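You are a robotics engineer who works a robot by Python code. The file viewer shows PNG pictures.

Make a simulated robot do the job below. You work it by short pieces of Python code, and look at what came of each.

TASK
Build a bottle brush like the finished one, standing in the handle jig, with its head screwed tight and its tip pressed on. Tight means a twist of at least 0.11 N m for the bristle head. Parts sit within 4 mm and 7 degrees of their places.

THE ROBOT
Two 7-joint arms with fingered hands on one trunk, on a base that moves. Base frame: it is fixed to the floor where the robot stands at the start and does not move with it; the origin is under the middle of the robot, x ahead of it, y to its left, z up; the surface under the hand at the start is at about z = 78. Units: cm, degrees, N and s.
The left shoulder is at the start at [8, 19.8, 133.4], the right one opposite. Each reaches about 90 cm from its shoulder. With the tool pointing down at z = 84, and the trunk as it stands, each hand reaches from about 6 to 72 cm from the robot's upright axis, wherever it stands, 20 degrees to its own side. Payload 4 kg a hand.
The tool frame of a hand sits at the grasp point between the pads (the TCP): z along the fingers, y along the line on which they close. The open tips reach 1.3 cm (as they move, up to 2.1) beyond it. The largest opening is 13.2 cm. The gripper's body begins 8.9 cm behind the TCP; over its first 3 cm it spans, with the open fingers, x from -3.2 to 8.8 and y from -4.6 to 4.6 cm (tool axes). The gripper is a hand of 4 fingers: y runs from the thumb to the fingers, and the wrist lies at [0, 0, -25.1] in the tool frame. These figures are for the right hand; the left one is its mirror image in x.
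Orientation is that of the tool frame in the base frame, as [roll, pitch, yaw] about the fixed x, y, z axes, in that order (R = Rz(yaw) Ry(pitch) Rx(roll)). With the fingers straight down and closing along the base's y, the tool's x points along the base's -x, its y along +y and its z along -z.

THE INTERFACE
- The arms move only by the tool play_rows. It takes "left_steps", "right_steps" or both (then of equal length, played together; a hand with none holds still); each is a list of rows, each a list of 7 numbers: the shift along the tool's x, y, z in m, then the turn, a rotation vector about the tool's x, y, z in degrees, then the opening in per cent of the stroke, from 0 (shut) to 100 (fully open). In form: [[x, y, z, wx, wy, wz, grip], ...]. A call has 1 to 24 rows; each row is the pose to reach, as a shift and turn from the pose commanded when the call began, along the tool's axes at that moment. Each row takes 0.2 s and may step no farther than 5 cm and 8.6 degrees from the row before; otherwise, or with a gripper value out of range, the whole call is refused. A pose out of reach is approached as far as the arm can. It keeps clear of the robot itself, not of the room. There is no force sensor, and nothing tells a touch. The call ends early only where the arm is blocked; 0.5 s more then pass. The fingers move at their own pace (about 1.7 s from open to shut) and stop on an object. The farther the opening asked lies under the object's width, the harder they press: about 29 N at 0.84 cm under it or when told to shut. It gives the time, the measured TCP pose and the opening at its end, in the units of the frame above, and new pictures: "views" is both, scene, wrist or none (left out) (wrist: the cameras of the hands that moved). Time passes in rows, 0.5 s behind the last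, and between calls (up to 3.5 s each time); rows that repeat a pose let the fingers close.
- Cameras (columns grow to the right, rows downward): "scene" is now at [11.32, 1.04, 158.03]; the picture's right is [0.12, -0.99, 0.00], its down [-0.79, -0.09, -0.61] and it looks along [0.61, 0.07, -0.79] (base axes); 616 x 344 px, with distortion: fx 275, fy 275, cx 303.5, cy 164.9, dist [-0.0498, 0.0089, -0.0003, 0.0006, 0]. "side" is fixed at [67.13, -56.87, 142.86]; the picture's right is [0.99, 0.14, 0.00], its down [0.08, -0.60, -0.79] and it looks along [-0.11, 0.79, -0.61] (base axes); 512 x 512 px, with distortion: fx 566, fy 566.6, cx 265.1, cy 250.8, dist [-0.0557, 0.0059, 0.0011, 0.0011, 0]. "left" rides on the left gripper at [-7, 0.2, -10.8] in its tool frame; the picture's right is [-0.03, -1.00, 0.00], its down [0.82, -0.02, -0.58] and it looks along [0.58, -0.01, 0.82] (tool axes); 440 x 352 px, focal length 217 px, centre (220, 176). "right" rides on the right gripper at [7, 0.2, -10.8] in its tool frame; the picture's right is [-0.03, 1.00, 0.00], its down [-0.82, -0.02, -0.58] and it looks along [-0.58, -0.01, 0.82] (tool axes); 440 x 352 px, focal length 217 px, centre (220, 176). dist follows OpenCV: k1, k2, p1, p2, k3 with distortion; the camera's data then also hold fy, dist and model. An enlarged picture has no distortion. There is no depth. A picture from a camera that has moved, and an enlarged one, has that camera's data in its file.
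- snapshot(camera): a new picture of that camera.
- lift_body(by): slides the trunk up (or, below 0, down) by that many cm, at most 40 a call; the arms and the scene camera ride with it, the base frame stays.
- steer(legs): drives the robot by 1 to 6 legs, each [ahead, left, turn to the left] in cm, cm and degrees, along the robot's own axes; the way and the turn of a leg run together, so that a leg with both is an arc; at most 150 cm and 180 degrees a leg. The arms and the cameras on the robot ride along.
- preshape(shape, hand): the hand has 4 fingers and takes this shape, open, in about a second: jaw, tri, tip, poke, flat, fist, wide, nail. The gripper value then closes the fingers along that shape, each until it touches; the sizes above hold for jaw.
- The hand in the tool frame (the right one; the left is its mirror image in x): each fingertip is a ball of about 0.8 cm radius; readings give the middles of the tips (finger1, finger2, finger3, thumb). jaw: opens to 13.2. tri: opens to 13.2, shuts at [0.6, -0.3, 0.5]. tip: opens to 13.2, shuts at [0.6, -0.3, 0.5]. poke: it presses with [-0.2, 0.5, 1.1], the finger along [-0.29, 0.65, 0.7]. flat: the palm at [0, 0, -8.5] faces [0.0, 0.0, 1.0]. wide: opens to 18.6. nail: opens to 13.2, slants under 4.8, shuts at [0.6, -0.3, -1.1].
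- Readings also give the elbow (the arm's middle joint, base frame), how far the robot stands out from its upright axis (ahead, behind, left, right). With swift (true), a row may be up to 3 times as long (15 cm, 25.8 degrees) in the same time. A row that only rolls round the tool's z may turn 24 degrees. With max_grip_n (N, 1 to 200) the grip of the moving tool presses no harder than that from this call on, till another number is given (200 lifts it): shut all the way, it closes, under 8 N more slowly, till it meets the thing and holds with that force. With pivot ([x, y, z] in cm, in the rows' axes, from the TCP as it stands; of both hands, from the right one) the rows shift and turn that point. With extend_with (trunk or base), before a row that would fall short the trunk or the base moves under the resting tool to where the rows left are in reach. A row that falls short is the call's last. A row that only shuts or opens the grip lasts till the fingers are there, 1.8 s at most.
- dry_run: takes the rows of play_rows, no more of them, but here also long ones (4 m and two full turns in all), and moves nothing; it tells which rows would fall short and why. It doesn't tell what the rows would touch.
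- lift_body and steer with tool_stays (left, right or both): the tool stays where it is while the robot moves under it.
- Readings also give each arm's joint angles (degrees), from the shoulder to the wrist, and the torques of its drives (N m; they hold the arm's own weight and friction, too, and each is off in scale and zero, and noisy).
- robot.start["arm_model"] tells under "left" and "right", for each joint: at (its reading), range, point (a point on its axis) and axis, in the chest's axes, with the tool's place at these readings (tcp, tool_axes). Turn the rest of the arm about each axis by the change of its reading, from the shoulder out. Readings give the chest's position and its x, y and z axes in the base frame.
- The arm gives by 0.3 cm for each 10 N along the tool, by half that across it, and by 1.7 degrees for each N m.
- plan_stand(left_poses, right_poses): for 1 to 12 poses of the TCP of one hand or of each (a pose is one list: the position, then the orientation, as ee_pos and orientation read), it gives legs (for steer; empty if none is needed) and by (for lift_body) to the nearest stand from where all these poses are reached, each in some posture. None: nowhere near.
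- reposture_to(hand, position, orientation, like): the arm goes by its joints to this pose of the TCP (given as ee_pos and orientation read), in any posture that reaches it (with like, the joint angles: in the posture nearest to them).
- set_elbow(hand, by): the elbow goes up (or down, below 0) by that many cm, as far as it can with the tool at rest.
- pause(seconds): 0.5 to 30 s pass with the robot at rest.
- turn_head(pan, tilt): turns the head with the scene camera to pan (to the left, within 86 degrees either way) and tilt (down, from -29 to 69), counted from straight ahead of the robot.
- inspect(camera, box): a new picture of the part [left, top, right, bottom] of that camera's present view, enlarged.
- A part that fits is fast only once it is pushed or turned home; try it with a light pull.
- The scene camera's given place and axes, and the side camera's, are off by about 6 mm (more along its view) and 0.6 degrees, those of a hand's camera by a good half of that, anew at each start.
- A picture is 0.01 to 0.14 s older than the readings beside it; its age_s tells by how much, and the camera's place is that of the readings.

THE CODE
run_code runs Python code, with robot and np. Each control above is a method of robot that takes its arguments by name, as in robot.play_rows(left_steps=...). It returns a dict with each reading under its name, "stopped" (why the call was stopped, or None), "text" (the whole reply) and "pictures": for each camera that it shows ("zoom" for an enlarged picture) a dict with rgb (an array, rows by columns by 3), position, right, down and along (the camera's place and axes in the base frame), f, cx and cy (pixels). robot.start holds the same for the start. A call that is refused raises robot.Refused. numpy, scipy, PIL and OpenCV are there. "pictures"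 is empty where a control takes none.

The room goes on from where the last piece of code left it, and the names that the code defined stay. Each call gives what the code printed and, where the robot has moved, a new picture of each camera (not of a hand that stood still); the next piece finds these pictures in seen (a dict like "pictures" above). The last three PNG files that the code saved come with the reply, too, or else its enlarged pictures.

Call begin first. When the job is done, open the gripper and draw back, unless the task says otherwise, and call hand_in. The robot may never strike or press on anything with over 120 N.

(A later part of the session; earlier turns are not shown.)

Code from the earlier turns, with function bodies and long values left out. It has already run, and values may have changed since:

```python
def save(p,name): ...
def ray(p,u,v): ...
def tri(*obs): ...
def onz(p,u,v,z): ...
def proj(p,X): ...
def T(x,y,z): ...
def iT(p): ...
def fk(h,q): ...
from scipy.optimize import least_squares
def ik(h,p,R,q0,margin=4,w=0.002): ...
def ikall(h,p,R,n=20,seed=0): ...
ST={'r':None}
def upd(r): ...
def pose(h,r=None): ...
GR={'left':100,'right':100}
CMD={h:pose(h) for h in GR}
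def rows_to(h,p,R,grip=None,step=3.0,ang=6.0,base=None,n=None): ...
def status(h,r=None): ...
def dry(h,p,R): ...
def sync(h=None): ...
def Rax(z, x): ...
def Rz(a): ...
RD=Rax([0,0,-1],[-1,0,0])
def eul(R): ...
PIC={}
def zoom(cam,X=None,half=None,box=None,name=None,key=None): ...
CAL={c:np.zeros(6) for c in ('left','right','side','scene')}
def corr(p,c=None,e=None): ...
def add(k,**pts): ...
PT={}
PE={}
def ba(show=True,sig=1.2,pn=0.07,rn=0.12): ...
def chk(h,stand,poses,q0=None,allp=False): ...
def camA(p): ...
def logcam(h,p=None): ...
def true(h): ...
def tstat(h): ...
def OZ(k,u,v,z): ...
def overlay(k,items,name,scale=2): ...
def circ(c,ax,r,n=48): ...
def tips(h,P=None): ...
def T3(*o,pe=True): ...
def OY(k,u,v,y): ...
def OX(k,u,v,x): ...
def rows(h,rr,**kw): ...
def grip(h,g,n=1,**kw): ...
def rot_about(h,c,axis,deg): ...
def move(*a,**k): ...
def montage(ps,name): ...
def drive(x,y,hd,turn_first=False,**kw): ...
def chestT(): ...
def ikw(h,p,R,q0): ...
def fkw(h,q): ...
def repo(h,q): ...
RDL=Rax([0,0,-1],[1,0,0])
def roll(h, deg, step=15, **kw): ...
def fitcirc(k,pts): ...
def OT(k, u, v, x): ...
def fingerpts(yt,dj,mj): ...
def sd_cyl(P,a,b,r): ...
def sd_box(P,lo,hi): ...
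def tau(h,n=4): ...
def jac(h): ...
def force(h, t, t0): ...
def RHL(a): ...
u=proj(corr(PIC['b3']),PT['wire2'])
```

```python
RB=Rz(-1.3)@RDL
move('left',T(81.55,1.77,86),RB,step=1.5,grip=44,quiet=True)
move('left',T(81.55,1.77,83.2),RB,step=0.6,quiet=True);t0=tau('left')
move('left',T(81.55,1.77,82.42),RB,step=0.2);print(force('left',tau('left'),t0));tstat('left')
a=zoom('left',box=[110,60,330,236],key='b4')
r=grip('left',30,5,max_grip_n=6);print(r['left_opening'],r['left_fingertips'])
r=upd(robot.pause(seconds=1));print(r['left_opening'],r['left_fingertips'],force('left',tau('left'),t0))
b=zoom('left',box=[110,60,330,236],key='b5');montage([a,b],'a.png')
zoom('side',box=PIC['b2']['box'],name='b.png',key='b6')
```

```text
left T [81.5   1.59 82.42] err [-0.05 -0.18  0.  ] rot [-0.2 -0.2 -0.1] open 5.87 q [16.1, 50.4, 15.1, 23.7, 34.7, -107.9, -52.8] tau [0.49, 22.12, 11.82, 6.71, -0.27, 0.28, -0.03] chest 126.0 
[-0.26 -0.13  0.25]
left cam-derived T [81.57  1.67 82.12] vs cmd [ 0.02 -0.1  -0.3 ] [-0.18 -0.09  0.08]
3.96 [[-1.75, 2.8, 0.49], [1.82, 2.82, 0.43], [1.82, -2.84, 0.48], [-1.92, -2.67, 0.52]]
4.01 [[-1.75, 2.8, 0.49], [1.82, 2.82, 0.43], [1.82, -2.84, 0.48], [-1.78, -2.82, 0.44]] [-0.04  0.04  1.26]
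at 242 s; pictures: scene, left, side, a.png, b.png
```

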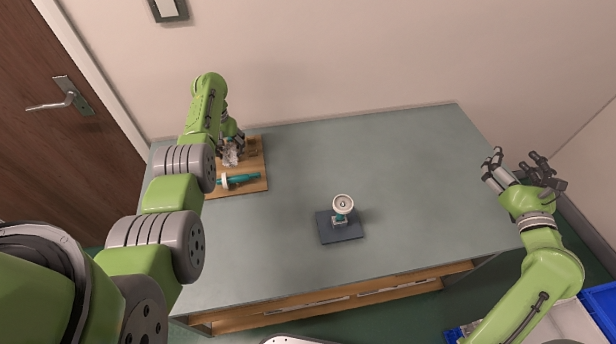

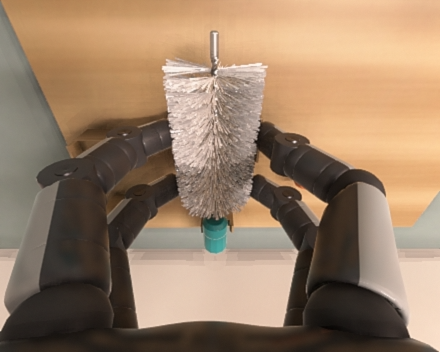

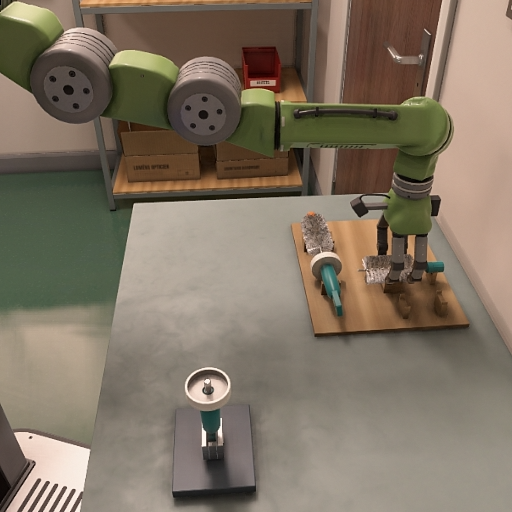

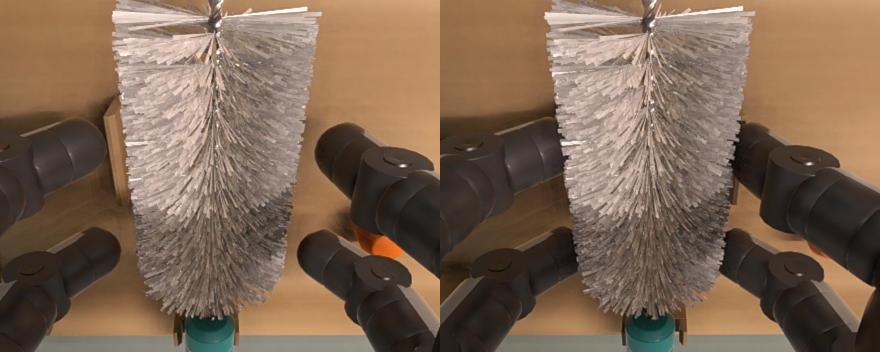

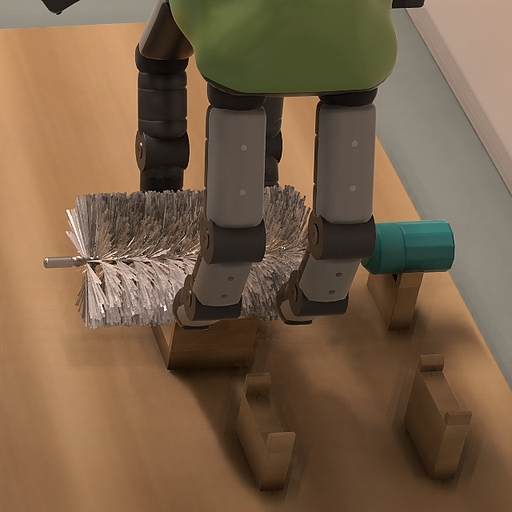

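```python
move('left',CMD['left'][0]+T(0,0,0.1),quiet=True);print(force('left',tau('left'),t0))
r=grip('left',25,5,max_grip_n=6);print(r['left_opening'],r['left_fingertips'])
r=upd(robot.pause(seconds=1));print(r['left_opening'],r['left_fingertips'],force('left',tau('left'),t0))
a=zoom('left',box=[110,20,330,196],key='b7');c=zoom('side',box=PIC['b2']['box'],key='b8')
move('left',CMD['left'][0]+T(0,0,0.4),step=0.1);print(ST['r']['left_fingertips'],force('left',tau('left'),t0))
b=zoom('left',box=[110,20,330,196],key='b9');d=zoom('side',box=PIC['b2']['box'],key='b10')
montage([a,b],'a.png');montage([c,d],'b.png')
```

```text
[-0.28 -0.12  0.56]
3.94 [[-1.77, 2.76, 0.49], [1.77, 2.77, 0.34], [1.83, -2.62, 0.53], [-1.83, -2.6, 0.49]]
3.94 [[-1.77, 2.76, 0.49], [1.77, 2.77, 0.34], [1.83, -2.62, 0.53], [-1.83, -2.6, 0.49]] [-0.17 -0.07 -0.07]
left T [81.37  1.63 82.99] err [-0.18 -0.14  0.07] rot [-0.2 -0.2 -0. ] open 3.94 q [16.2, 49.5, 16.6, 23.9, 35.4, -109.3, -52.1] tau [0.22, 21.93, 11.86, 6.68, -0.14, 0.27, -0.06] chest 126.0 
[[-1.77, 2.76, 0.49], [1.77, 2.77, 0.34], [1.83, -2.62, 0.53], [-1.87, -2.62, 0.51]] [-0.06 -0.02  0.03]
at 251 s; pictures: scene, left, side, a.png, b.png
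```

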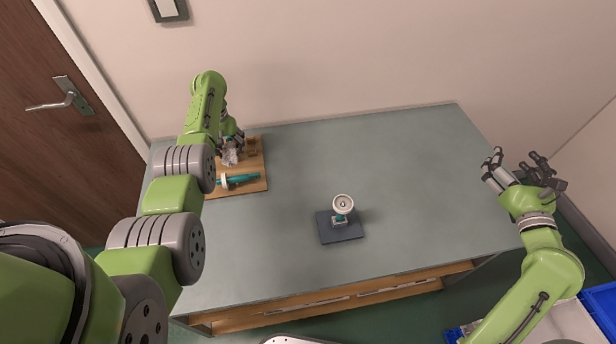

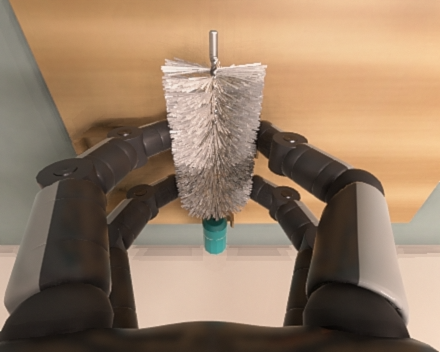

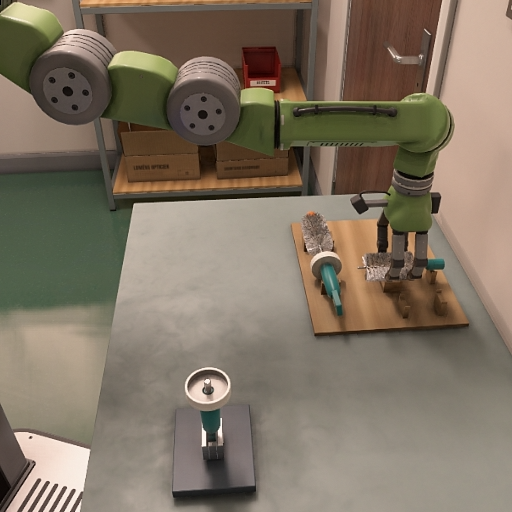

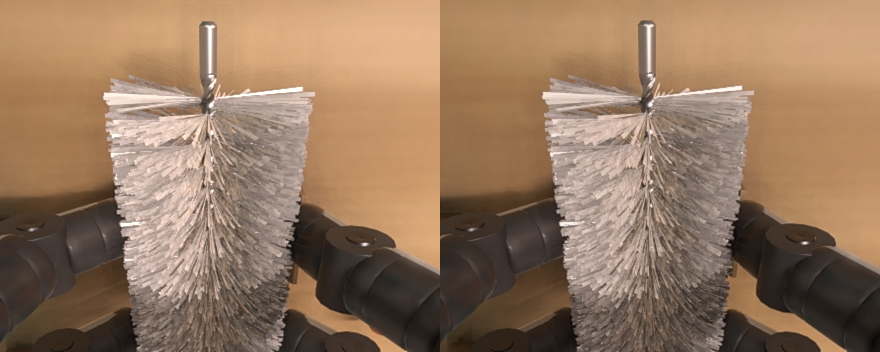

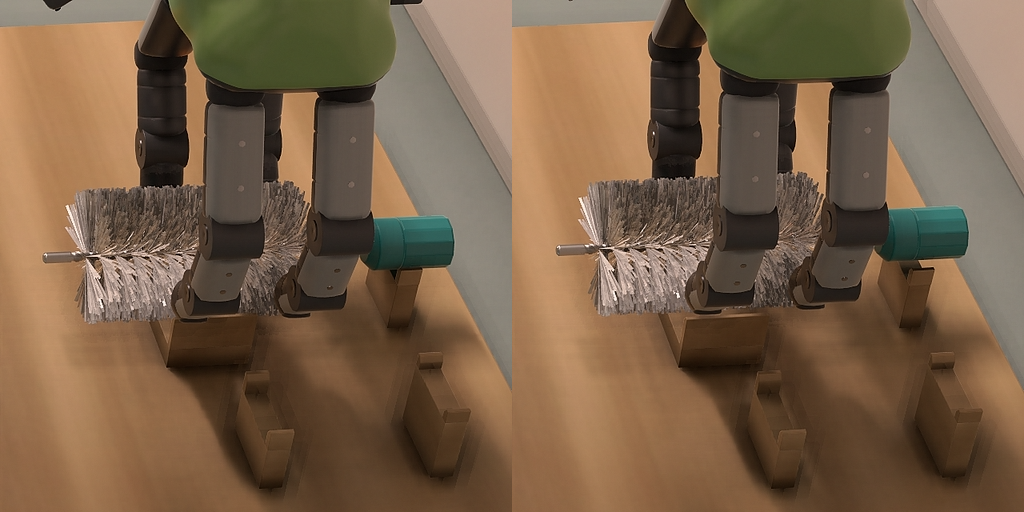

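```python
move('left',CMD['left'][0]+T(0,0,3),step=0.5,quiet=True)
move('left',T(70,1.7,96),RDL,step=1.5);print(ST['r']['left_fingertips'])
upd(robot.lift_body(by=9));sync()
drive(-8,-25,0,turn_first=True);status('left');status('right')
upd(robot.turn_head(pan=0,tilt=45))
print(dry('left',T(46,-14,106),RHL(-50)))
```

```text
left T [69.92  1.67 96.15] err [-0.08 -0.03  0.15] rot [-0.2 -0.3 -0.3] open 3.93 q [15.3, 7.1, 80.2, 25.9, 60.6, -148.3, -24.9] tau [-0.2, 14.23, 12.28, 6.74, -0.02, 0.18, 0.06] chest 126.45 
[[-1.77, 2.76, 0.49], [1.83, 2.77, 0.5], [1.75, -2.55, 0.5], [-1.78, -2.7, 0.48]]
robot at [ -8.18 -24.61   0.  ] -0.20000000000000107 None chest 134.79
left T [ 46.98   7.45 105.21] err [0. 0. 0.] rot [0. 0. 0.] open 3.93 q [15.2, 8.0, 82.2, 22.5, 60.4, -148.2, -24.9] tau [-0.26, 14.87, 11.84, 6.52, -0.26, 0.34, -0.06] chest 134.79 
right T [ 47.72 -63.58 114.12] err [0. 0. 0.] rot [0. 0. 0.] open 5.87 q [39.3, -26.1, 40.7, 100.9, 76.1, -53.1, 51.1] tau [-0.34, 5.95, 10.67, 6.92, 0.47, 0.72, -0.02] chest 134.79 
left hand would fall short: row 3 (row 3: the arm would meet the robot's body; short by 0.5 cm and 3.0 degrees; another posture of the arm reaches the last pose; with extend_with the robot looks for a place from which the rows are in reach)
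left fingertips at the last pose, as now bent (base frame): [[50.1, -1.4, 107.6], [50.1, -1.4, 104.0], [46.8, -5.6, 104.0], [46.8, -5.7, 107.6]]
at 261 s; pictures: scene, right, left, side
```

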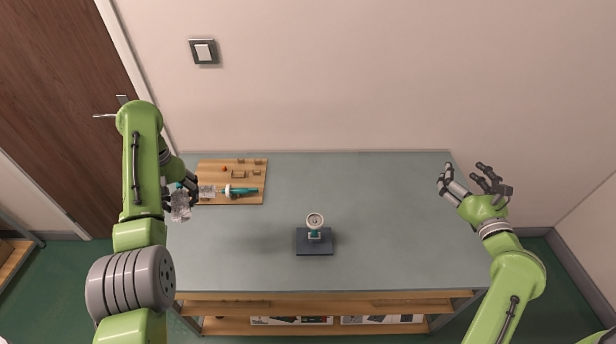

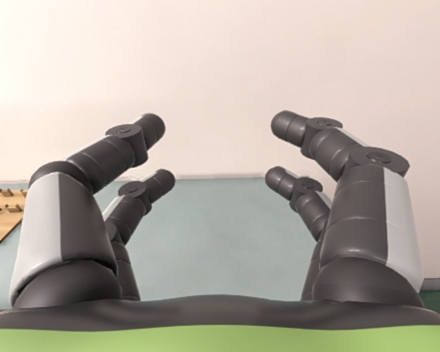

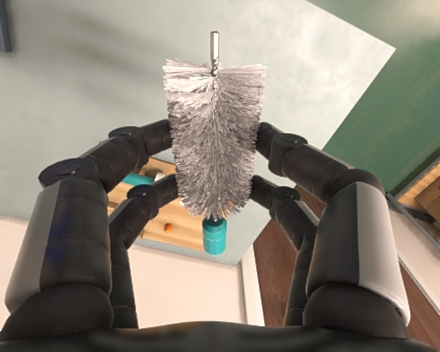

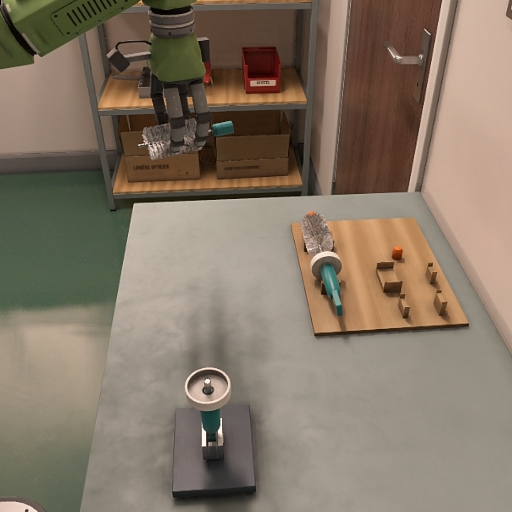

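```python
qa=np.array(ST['r']['left_joint angles'])
qb,e=ikw('left',T(50.2,-28.3,105),RHL(-50),[-6,-30,69,40,115,-52,-2]);print(qb,e)
WP=[]
for s in np.linspace(0,1,7):
    p,R,pts=fkw('left',qa+(qb-qa)*s);WP.append((p,R));print(iT(p),'z',iT(R[:,2]),'x',iT(R[:,0]),'wrist',iT(pts[5]))
print(dry('left',T(50.2,-28.3,105),RHL(-50)))
```

```text
[ -6.61 -35.8   78.14  42.77 108.54 -50.61   6.16] 0.00037715947657377736
[ 46.98   7.57 105.14] z [-0. -0. -1.] x [ 0.94  0.34 -0.  ] wrist [ 47.01   7.59 130.27]
[ 49.27  -3.63 101.68] z [ 0.11 -0.32 -0.94] x [ 0.89  0.46 -0.05] wrist [ 46.54   4.35 125.35]
[ 50.17 -13.73 100.98] z [ 0.19 -0.59 -0.78] x [ 0.81  0.55 -0.22] wrist [ 45.32   1.15 120.64]
[ 50.28 -21.58 102.18] z [ 0.27 -0.78 -0.56] x [ 0.68  0.57 -0.47] wrist [ 43.4   -1.89 116.2 ]
[ 50.18 -26.58 104.09] z [ 0.37 -0.87 -0.32] x [ 0.5   0.48 -0.73] wrist [ 40.83  -4.66 112.08]
[ 50.19 -28.68 105.4 ] z [ 0.5  -0.86 -0.12] x [ 0.26  0.28 -0.93] wrist [ 37.68  -7.08 108.33]
[ 50.2 -28.3 105. ] z [ 0.64 -0.77  0.  ] x [ 0.  0. -1.] wrist [ 34.04  -9.05 105.  ]
every row is in reach
left fingertips at the last pose, as now bent (base frame): [[57.3, -14.4, 106.6], [57.3, -14.4, 103.0], [54.0, -18.6, 103.0], [54.0, -18.7, 106.6]]
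at 261 s; pictures: scene, side
```

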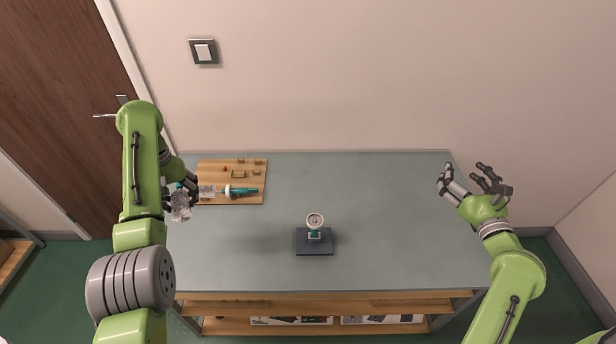

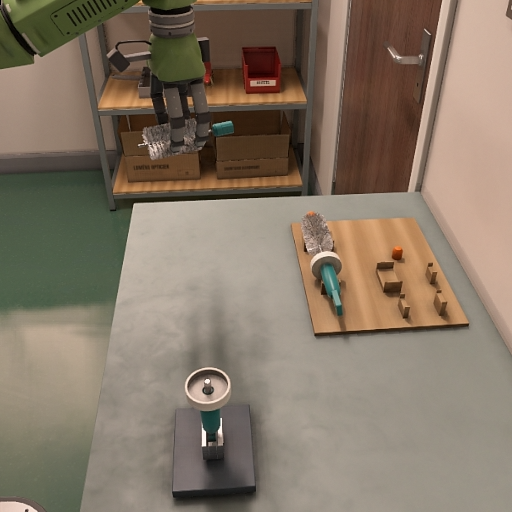

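```python
move('left',T(50,-5,104),Rz(-85)@RDL,step=2,ang=5)
p,R=CMD['left'];zoom('side',p+R@np.array([7,0,0.7]),43,name='a.png',key='c0')
move('left',T(50,-5,104),Rz(0)@RDL,step=2,ang=6,quiet=True)
move('left',T(49.7,-27.8,104),RHL(-50),step=1.5,ang=3.5);tstat('left');print(ST['r']['left_fingertips'])
zoom('left',box=[165,205,275,293],name='b.png',key='c1')
zoom('side',T(50.2,-28.3,100),75,name='c.png',key='c2')
```

```text
left T [ 50.16  -4.9  103.85] err [ 0.16  0.1  -0.15] rot [-0.2  -0.02  0.  ] open 3.9 q [0.5, 11.4, 72.5, 29.1, 60.8, -148.4, -114.7] tau [0.44, 15.0, 12.32, 7.28, -0.07, 0.28, -0.04] chest 135.21 
left T [ 49.7  -27.81 103.82] err [-0.   -0.01 -0.18] rot [-0.15 -0.13 -0.3 ] open 3.85 q [-5.6, -38.8, 84.4, 36.7, 112.0, -52.5, 2.6] tau [0.4, 5.91, 12.17, 7.59, 0.94, 0.24, 0.04] chest 133.68 
left cam-derived T [ 49.65 -27.62 103.61] vs cmd [-0.05  0.18 -0.39] [-0.06 -0.08 -0.23]
[[-1.78, 2.71, 0.48], [1.8, 2.66, 0.38], [1.77, -2.67, 0.37], [-1.76, -2.63, 0.42]]
at 279 s; pictures: scene, right, left, side, a.png, b.png, c.png
```

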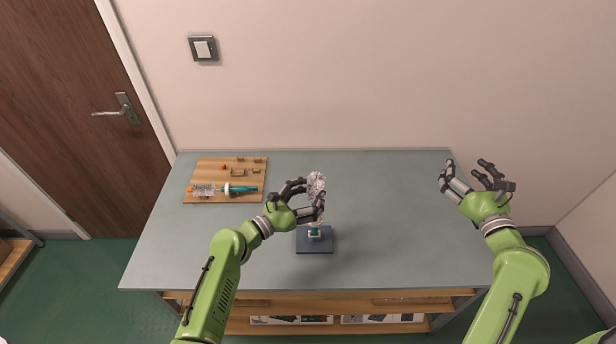

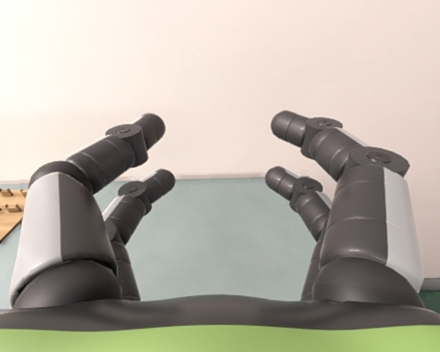

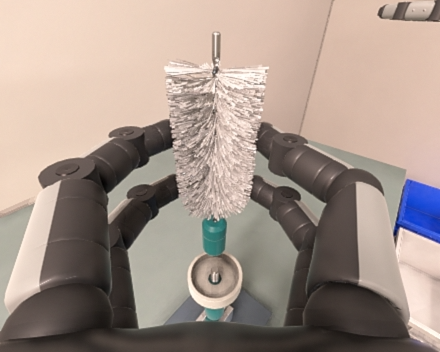

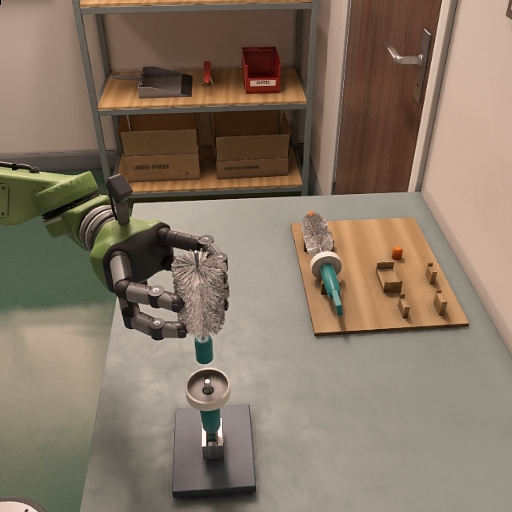

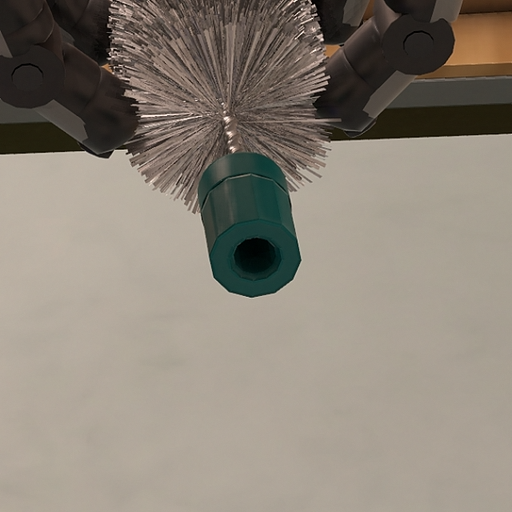

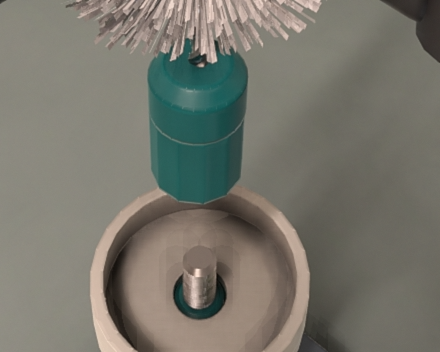

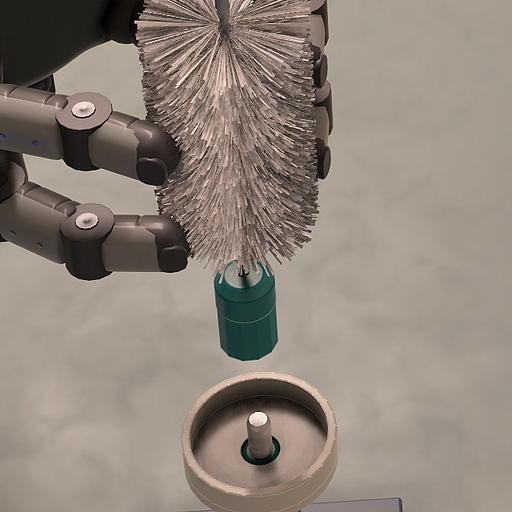

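```python
zoom('left',box=[178,20,258,84],name='a.png',key='c3')
zoom('side',T(50.2,-28.3,109.5),43,name='b.png',key='c4')
zoom('side',T(50.2,-28.3,94.5),43,name='c.png',key='c5')
```

```text
at 279 s; pictures: a.png, b.png, c.png
```

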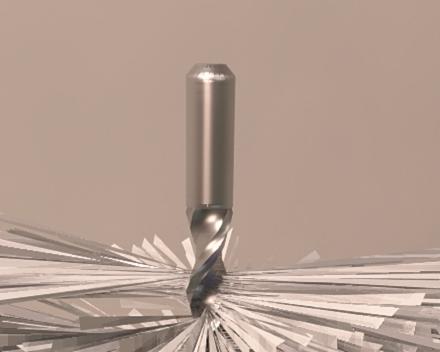

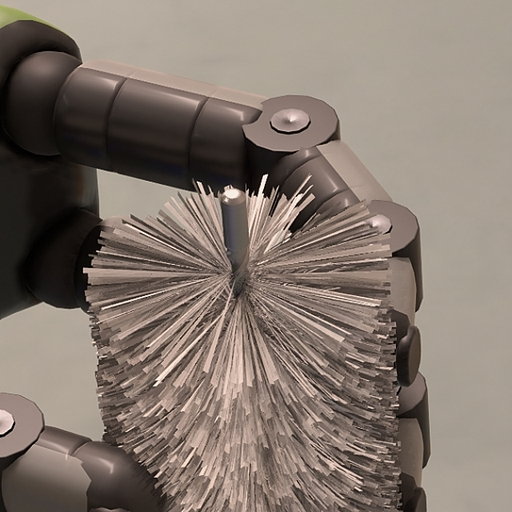

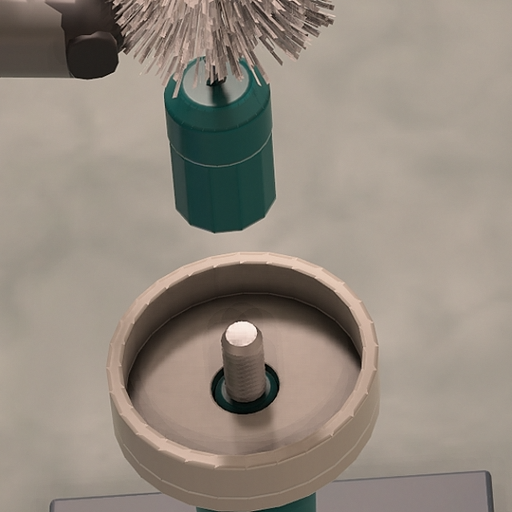

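```python
add('c1',hs3=(200,258),st=(199,61));add('c5',hs3=(241.5,333),st=(216,83));add('c3',wt=(210.5,65));add('c4',wt=(231,192))
ba(show=False);print(PE['c1'],CAL['left'],CAL['side'])
W=T3(('c3',210.5,65),('c4',231,192));print('wire',iT(PT['wt']),'socktop',iT(PT['st']),'stud',iT(PT['hs3']))
PE['c3']=PE['c1'];wt,e=T3(('c3',210.5,65),('c4',231,192));st,e2=T3(('c1',199,61),('c5',216,83));sd,e3=T3(('c1',200,258),('c5',241.5,333))
print(iT(wt),e,iT(st),e2,iT(sd),e3)
ax=(wt-st)/np.linalg.norm(wt-st);print('axis',iT(ax)*57.3,np.linalg.norm(wt-st))
sb=st-ax*3.2;print('sock bottom',iT(sb))
it=[('line',circ(sb,ax,1.02)),('line',circ(sd,[0,0,1],.28)),('line',[wt,sb],(255,255,0))]
overlay('c1',it,'a.png');overlay('c5',it,'b.png')
```

```text
[ 0.02 -0.07  0.03  0.08  0.02 -0.  ] [ 0.27 -0.17  0.29 -0.45 -0.03  0.51] [ 0.14  0.23  0.78 -0.12  0.18 -0.08]
wire [ 50.2  -28.1  110.22] socktop [ 50.13 -28.15  98.63] stud [ 50.19 -28.29  91.95]
[ 50.18 -28.18 110.24] [0.05 0.05] [ 50.13 -28.15  98.63] [0. 0.] [ 50.19 -28.28  91.96] [0. 0.]
axis [ 0.23 -0.16 57.3 ] 11.61025963927968
sock bottom [ 50.12 -28.14  95.43]
at 279 s; pictures: a.png, b.png
```

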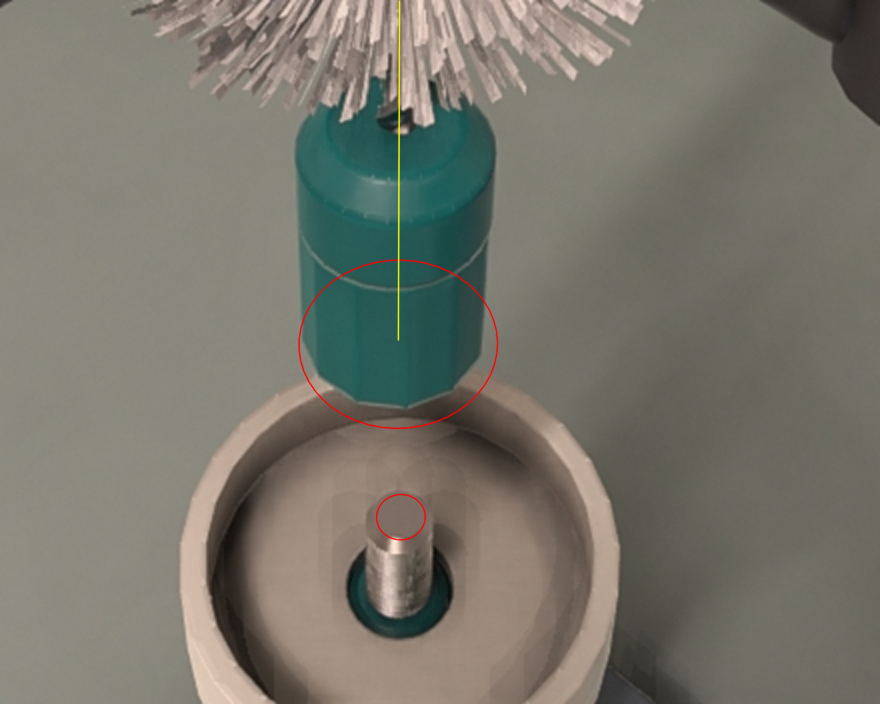

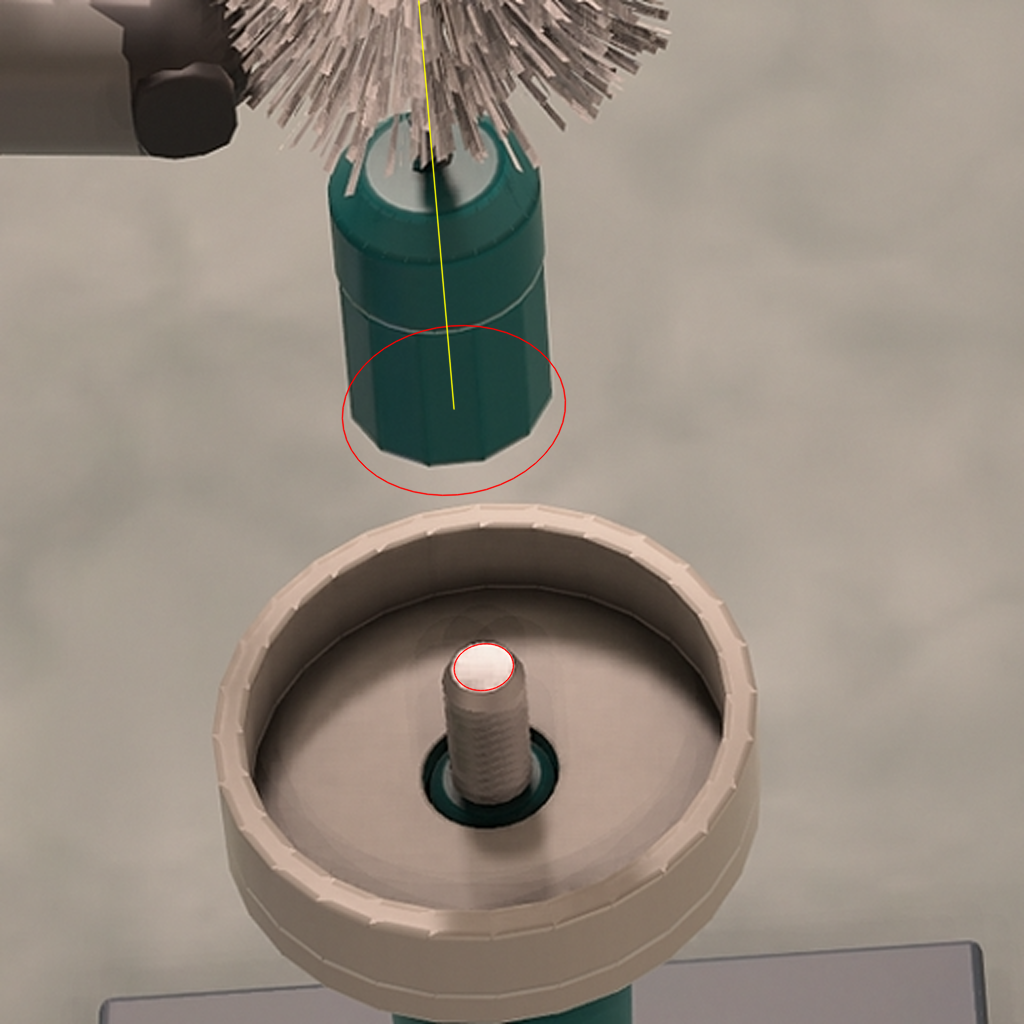

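```python
def fitc(obs,c0,r0,ax=np.array([0,0,1.]),fixr=False):
    def f(x):
        out=[]
        for k,pts in obs:
            P=corr(PIC[k],None,PE.get(k))
            for u,v in pts:
                o,d=ray(P,u,v);X=o+d*((x[:3]-o)@ax)/(d@ax);out.append(np.linalg.norm(X-x[:3])-x[3])
        out.append((x[3]-r0)*(10 if fixr else 0.02))
        return np.array(out)
    s=least_squares(f,np.r_[c0,r0]);return s.x[:3],s.x[3],np.abs(s.fun).max()
h=lambda L:[((u-.5)/2,(v-.5)/2) for u,v in L]
sb,rs,e=fitc([('c5',h([(352,418),(380,450),(430,465),(484,461),(530,435),(552,395)])),('c1',h([(318,378),(357,403),(409,407),(455,387),(481,350)]))],sb,0.94)
print(iT(sb),rs,e,'len',np.linalg.norm(wt-sb),'axis',iT((wt-sb)/np.linalg.norm(wt-sb))*57.3)
p,R=CMD['left'];SBT=R.T@(sb-p);WTT=R.T@(wt-p);print(SBT,WTT)
d=sd+[0,0,0.3]-sb
move('left',p+[d[0],d[1],0],quiet=True);move('left',p+d,step=0.4);upd(robot.pause(seconds=0.5))
zoom('left',box=[177,213,251,272],name='a.png',key='d1')
zoom('side',box=PIC['c5']['box'],name='b.png',key='d2')
```

```text
[ 50.13 -28.09  95.66] 0.9319898127031724 0.02770745595160884 len 14.583980550439941 axis [ 0.2  -0.35 57.3 ]
[8.34 0.14 0.5 ] [-6.24  0.12  0.6 ]
left T [ 49.72 -27.92 100.45] err [-0.04  0.06 -0.15] rot [-0.15 -0.13 -0.3 ] open 3.85 q [-5.8, -34.3, 77.3, 35.5, 116.0, -53.0, -2.6] tau [0.16, 7.01, 11.7, 7.83, 1.06, 0.18, -0.06] chest 133.68
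at 282 s; pictures: scene, left, side, a.png, b.png
```

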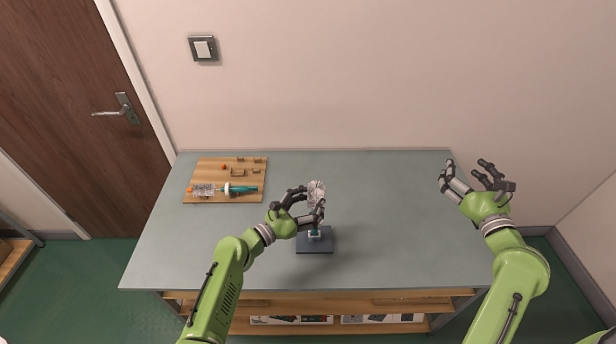

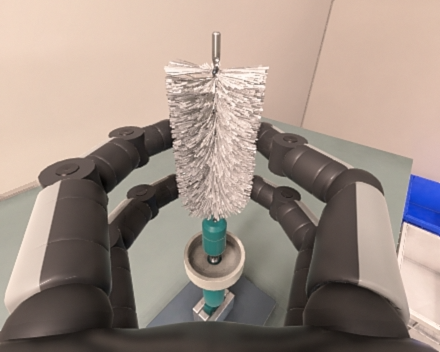

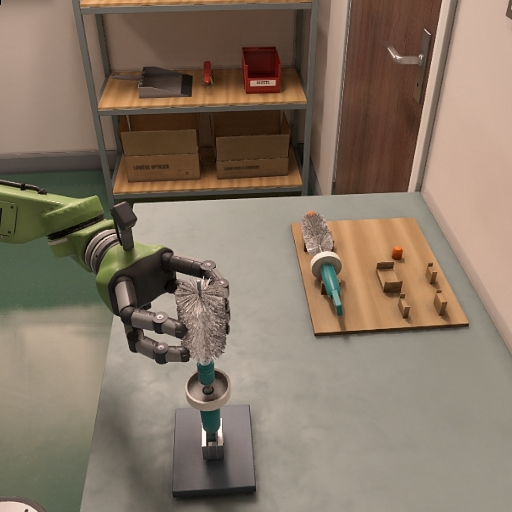

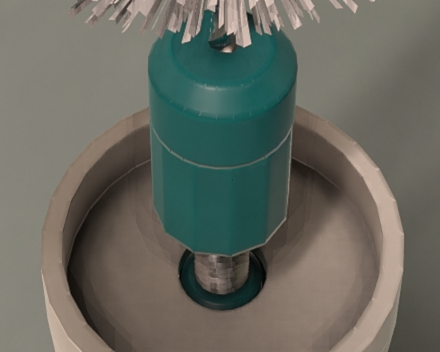

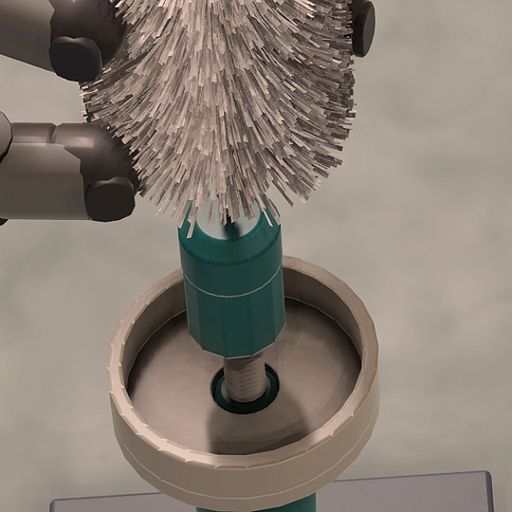

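```python
move('left',CMD['left'][0]+T(0.04,-0.06,-0.1),quiet=True);t0=tau('left',6);z0=CMD['left'][0][2]
for i in range(8):
    move('left',CMD['left'][0]+T(0,0,-0.12),quiet=True);t=tau('left');F=force('left',t,t0);print(round(0.2+CMD['left'][0][2]-z0,2),pose('left')[0][2],F)
    if F[2]>1.5: break
zoom('left',box=[177,213,251,272],name='a.png',key='d3')
zoom('side',box=PIC['c5']['box'],name='b.png',key='d4')
```

```text
0.08 100.2 [-0.24  0.11  0.04]
-0.04 100.06 [-0.04  0.02 -0.14]
-0.16 99.98 [-0.17  0.27 -0.08]
-0.28 99.78 [ 0.03  0.03 -0.09]
-0.4 99.78 [-0.09  0.12  0.09]
-0.52 99.66 [-0.21  0.15 -0.03]
-0.64 99.52 [ 0.07 -0.02  0.  ]
-0.76 99.42 [-0.14  0.18 -0.03]
at 302 s; pictures: scene, left, side, a.png, b.png
```

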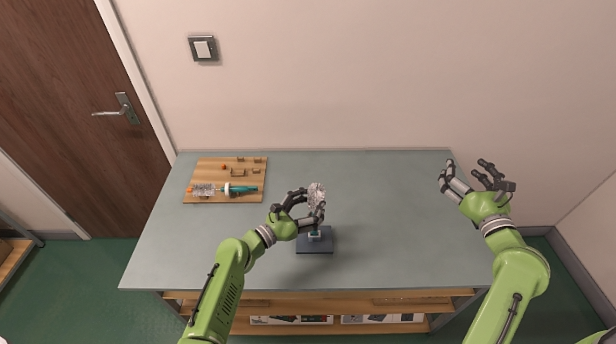

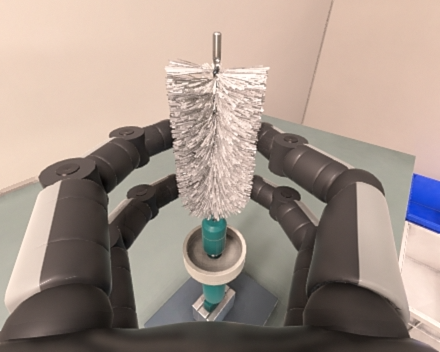

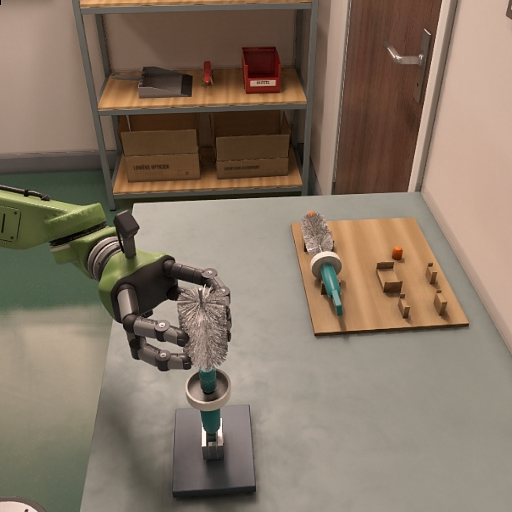

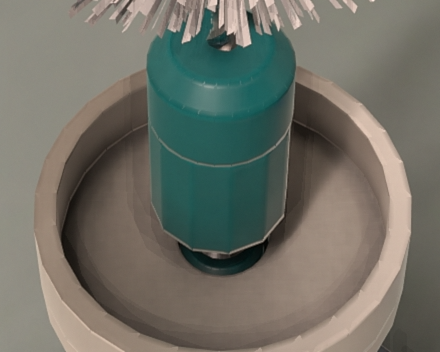

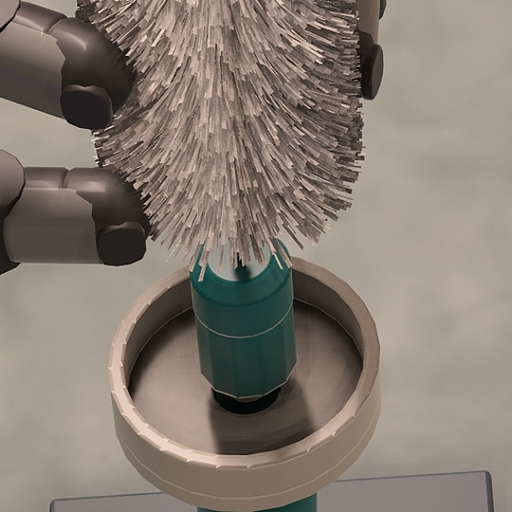

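```python
for i in range(7):
    move('left',CMD['left'][0]+T(0,0,-0.1),quiet=True);t=tau('left');F=force('left',t,t0);print(round(0.2+CMD['left'][0][2]-z0,2),pose('left')[0][2],F)
    if F[2]>1.5: break
zoom('left',box=[177,213,251,272],name='a.png',key='d5')
zoom('side',box=PIC['c5']['box'],name='b.png',key='d6')
```

```text
-0.86 99.3 [-0.52  0.55  0.09]
-0.96 99.21 [-0.23  0.26  0.13]
-1.06 99.12 [ 0.01  0.04 -0.57]
-1.16 99.11 [-0.29  0.49  1.19]
-1.26 99.1 [-1.1   1.33  3.46]
at 313 s; pictures: scene, left, side, a.png, b.png
```

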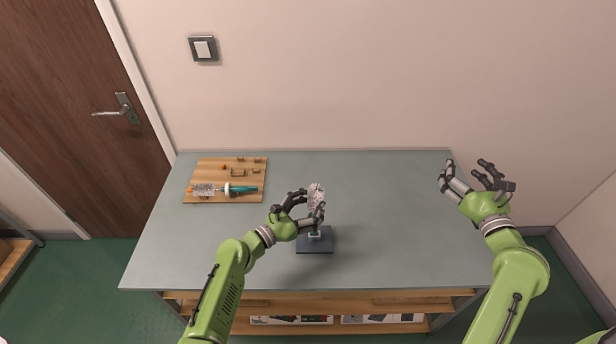

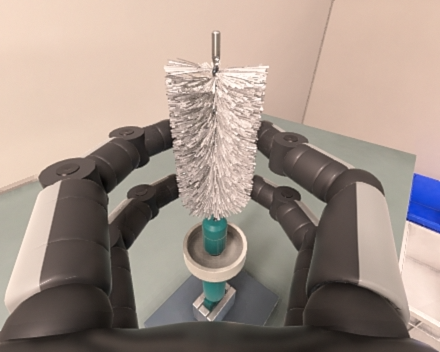

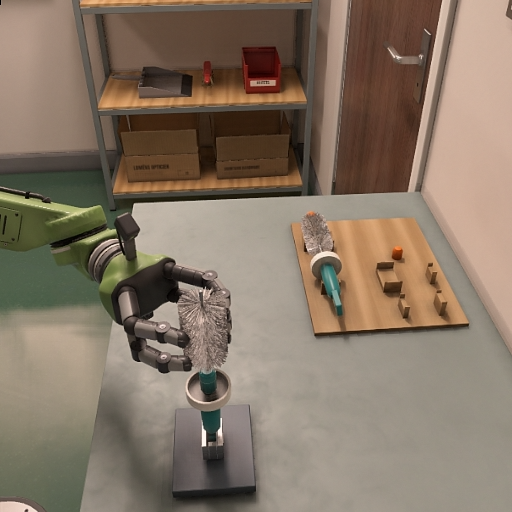

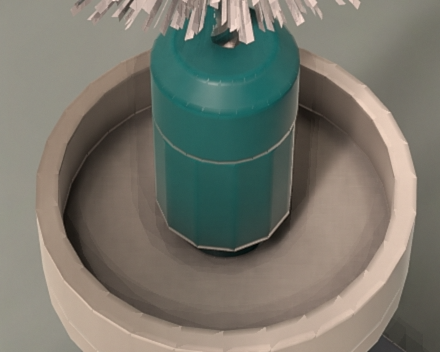

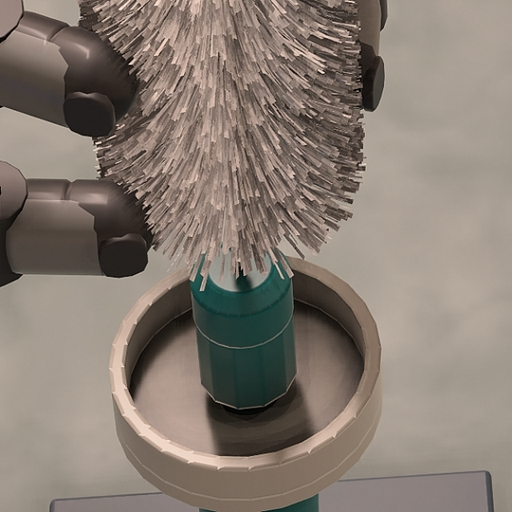

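```python
move('left',CMD['left'][0]+T(0,0,0.14),quiet=True)
rows('left',[[0,0,0,0,0,0,g] for g in (30,33,36,40,40)]);GR['left']=40
upd(robot.pause(seconds=1.5));print(ST['r']['left_fingertips'])
zoom('left',box=[177,213,251,272],name='a.png',key='d7')
zoom('side',T(50.2,-28.3,97),85,name='b.png',key='d8')
```

```text
[[-1.79, 3.34, 0.5], [1.73, 3.42, 0.49], [1.85, -3.38, 0.55], [-1.88, -3.33, 0.54]]
at 316 s; pictures: scene, left, side, a.png, b.png
```

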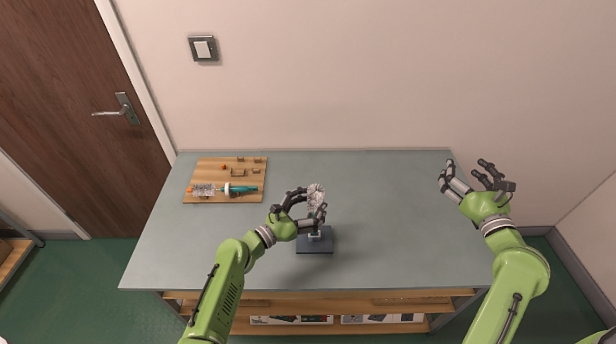

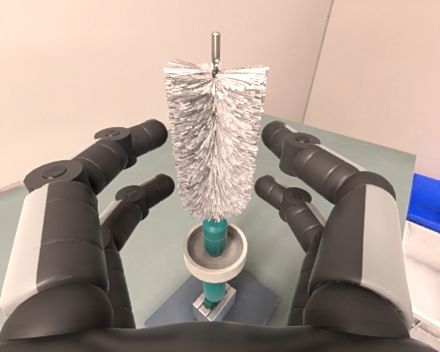

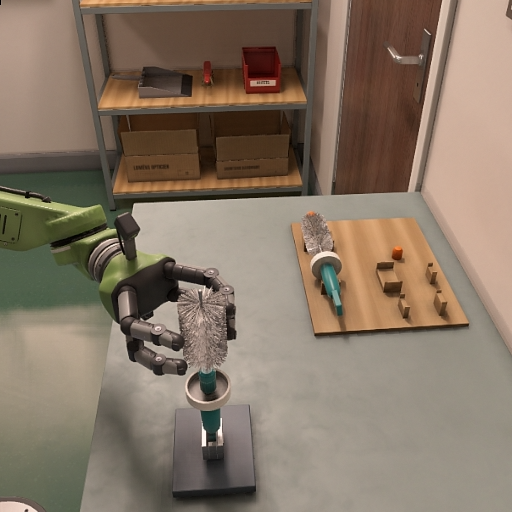

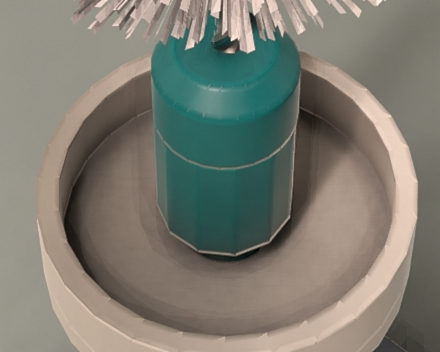

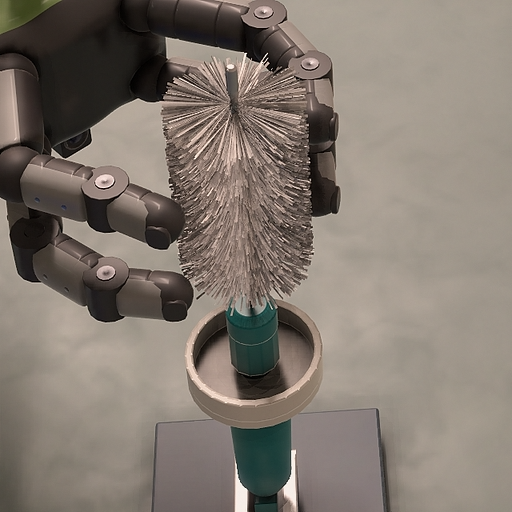

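```python
grip('left',55,3)
p,R=CMD['left'];move('left',p-R[:,2]*5,step=1,quiet=True)
C0=T(50.2,-28.3,0)
tl=C0+[0,0,99.5]-RHL(-68)[:,2]*13.5
print(dry('left',tl,RHL(-68)));move('left',tl,RHL(-68),step=1.5,ang=3)
qa=np.array(ST['r']['right_joint angles'])
RR=Rz(0)@RD
qb,e=ikw('right',T(50.2,-48,109),RR,[0,22,76,15,52,-135,-24]);print(qa,qb,e)
WP=[]
for s in np.linspace(0,1,7):
    p,R,pts=fkw('right',qa+(qb-qa)*s);WP.append((p,R));print(iT(p),'z',iT(R[:,2]),'x',iT(R[:,0]),'wrist',iT(pts[5]))
```

```text
every row is in reach
left fingertips at the last pose, as now bent (base frame): [[51.5, -3.1, 101.1], [51.5, -3.1, 97.5], [44.3, -8.1, 97.5], [44.3, -8.1, 101.2]]
left T [ 45.15 -15.63  99.26] err [ 0.01  0.15 -0.24] rot [-0.4  -0.05 -0.1 ] open 7.14 q [19.7, -20.7, 70.3, 26.6, 124.7, -106.4, 19.9] tau [0.06, 8.74, 11.51, 6.58, 1.3, 0.46, 0.07] chest 133.97 
[ 39.3 -27.1  43.3 100.2  75.3 -53.7  52.5] [   3.82   19.52   84.28    9.     60.31 -148.21  -33.66] 0.00026824899811672676
[ 47.57 -63.34 114.14] z [ 1.   -0.01 -0.  ] x [0. 0. 1.] wrist [ 22.45 -63.17 114.22]
[ 52.95 -58.91 109.67] z [ 0.95  0.2  -0.23] x [0.13 0.42 0.9 ] wrist [ 29.04 -63.91 115.56]
[ 55.91 -54.63 106.24] z [ 0.82  0.34 -0.47] x [0.05 0.77 0.64] wrist [ 35.4  -63.15 118.  ]
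[ 56.6  -51.1  104.23] z [ 0.62  0.39 -0.68] x [-0.23  0.92  0.32] wrist [ 41.05 -60.94 121.34]
[ 55.46 -48.74 103.93] z [ 0.39  0.35 -0.85] x [-0.59  0.81  0.06] wrist [ 45.58 -57.46 125.33]
[ 53.1  -47.74 105.52] z [ 0.18  0.21 -0.96] x [-0.88  0.47 -0.06] wrist [ 48.69 -53.02 129.69]
[ 50.2 -48.  109. ] z [-0. -0. -1.] x [-1.  0. -0.] wrist [ 50.2  -48.   134.13]
at 321 s; pictures: scene, right, left, side
```

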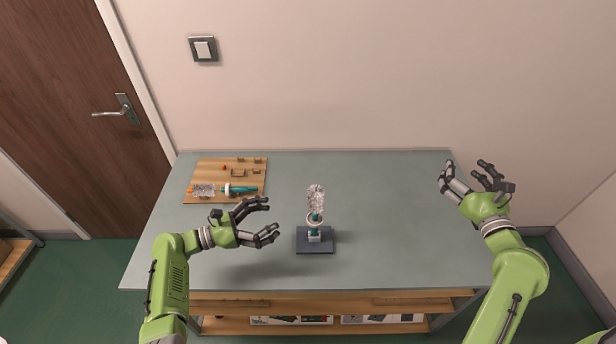

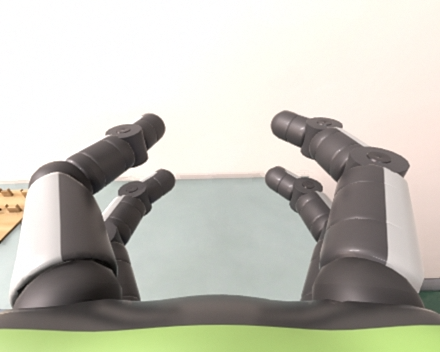

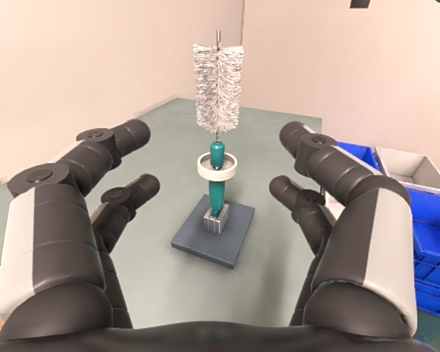

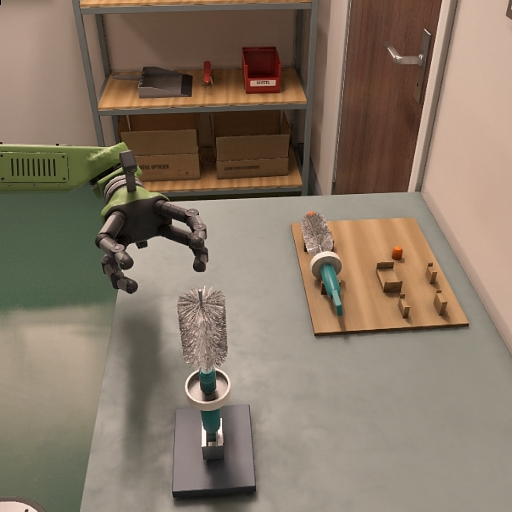

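```python
sync('right')
for p,R in WP[1:]: move('right',p,R,step=3,ang=6,quiet=True)
status('right')
print(dry('right',T(50.2,-28.3,109),RD))
move('right',T(50.2,-28.3,109),RD,step=2.5,grip=38);tstat('right');print(ST['r']['text'].split('\n')[-3:])
zoom('right',T(50.2,-28.3,103),70,name='a.png',key='e1')
zoom('left',T(50.2,-28.3,105),40,name='b.png',key='e2')
zoom('side',T(50.2,-28.3,105),45,name='c.png',key='e3')
```

```text
right T [ 50.31 -47.84 109.01] err [0.11 0.16 0.01] rot [ 0.1 -0.1 -0.1] open 5.87 q [3.8, 15.6, 70.2, 31.9, 72.3, -161.7, -21.7] tau [-0.03, 14.52, 13.92, 5.95, 0.02, -0.14, 0.02] chest 136.96 
every row is in reach
right fingertips at the last pose, as now bent (base frame): [[52.8, -13.2, 108.5], [56.3, -12.4, 108.6], [57.9, -19.6, 108.6], [54.3, -20.5, 108.5]]
right T [ 50.16 -28.16 109.01] err [-0.04  0.14  0.01] rot [ 0.  -0.  -0.2] open 5.1 q [-18.1, 22.6, 68.1, 22.6, 60.8, -148.7, -11.2] tau [0.52, 15.73, 13.37, 6.52, 0.01, 0.01, -0.05] chest 137.32 
right cam-derived T [ 50.32 -28.15 109.05] vs cmd [0.12 0.15 0.05] [ 0.04 -0.2  -0.19]
['chest position: [-2.1, -25.73, 137.32]', 'chest axes: [[0.9754, 0.2203, -0.0025], [-0.2203, 0.9754, -0.0012], [0.0022, 0.0017, 1.0]]', 'head pan, tilt: [-0.1, 44.9]']
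at 333 s; pictures: scene, right, side, a.png, b.png, c.png
```

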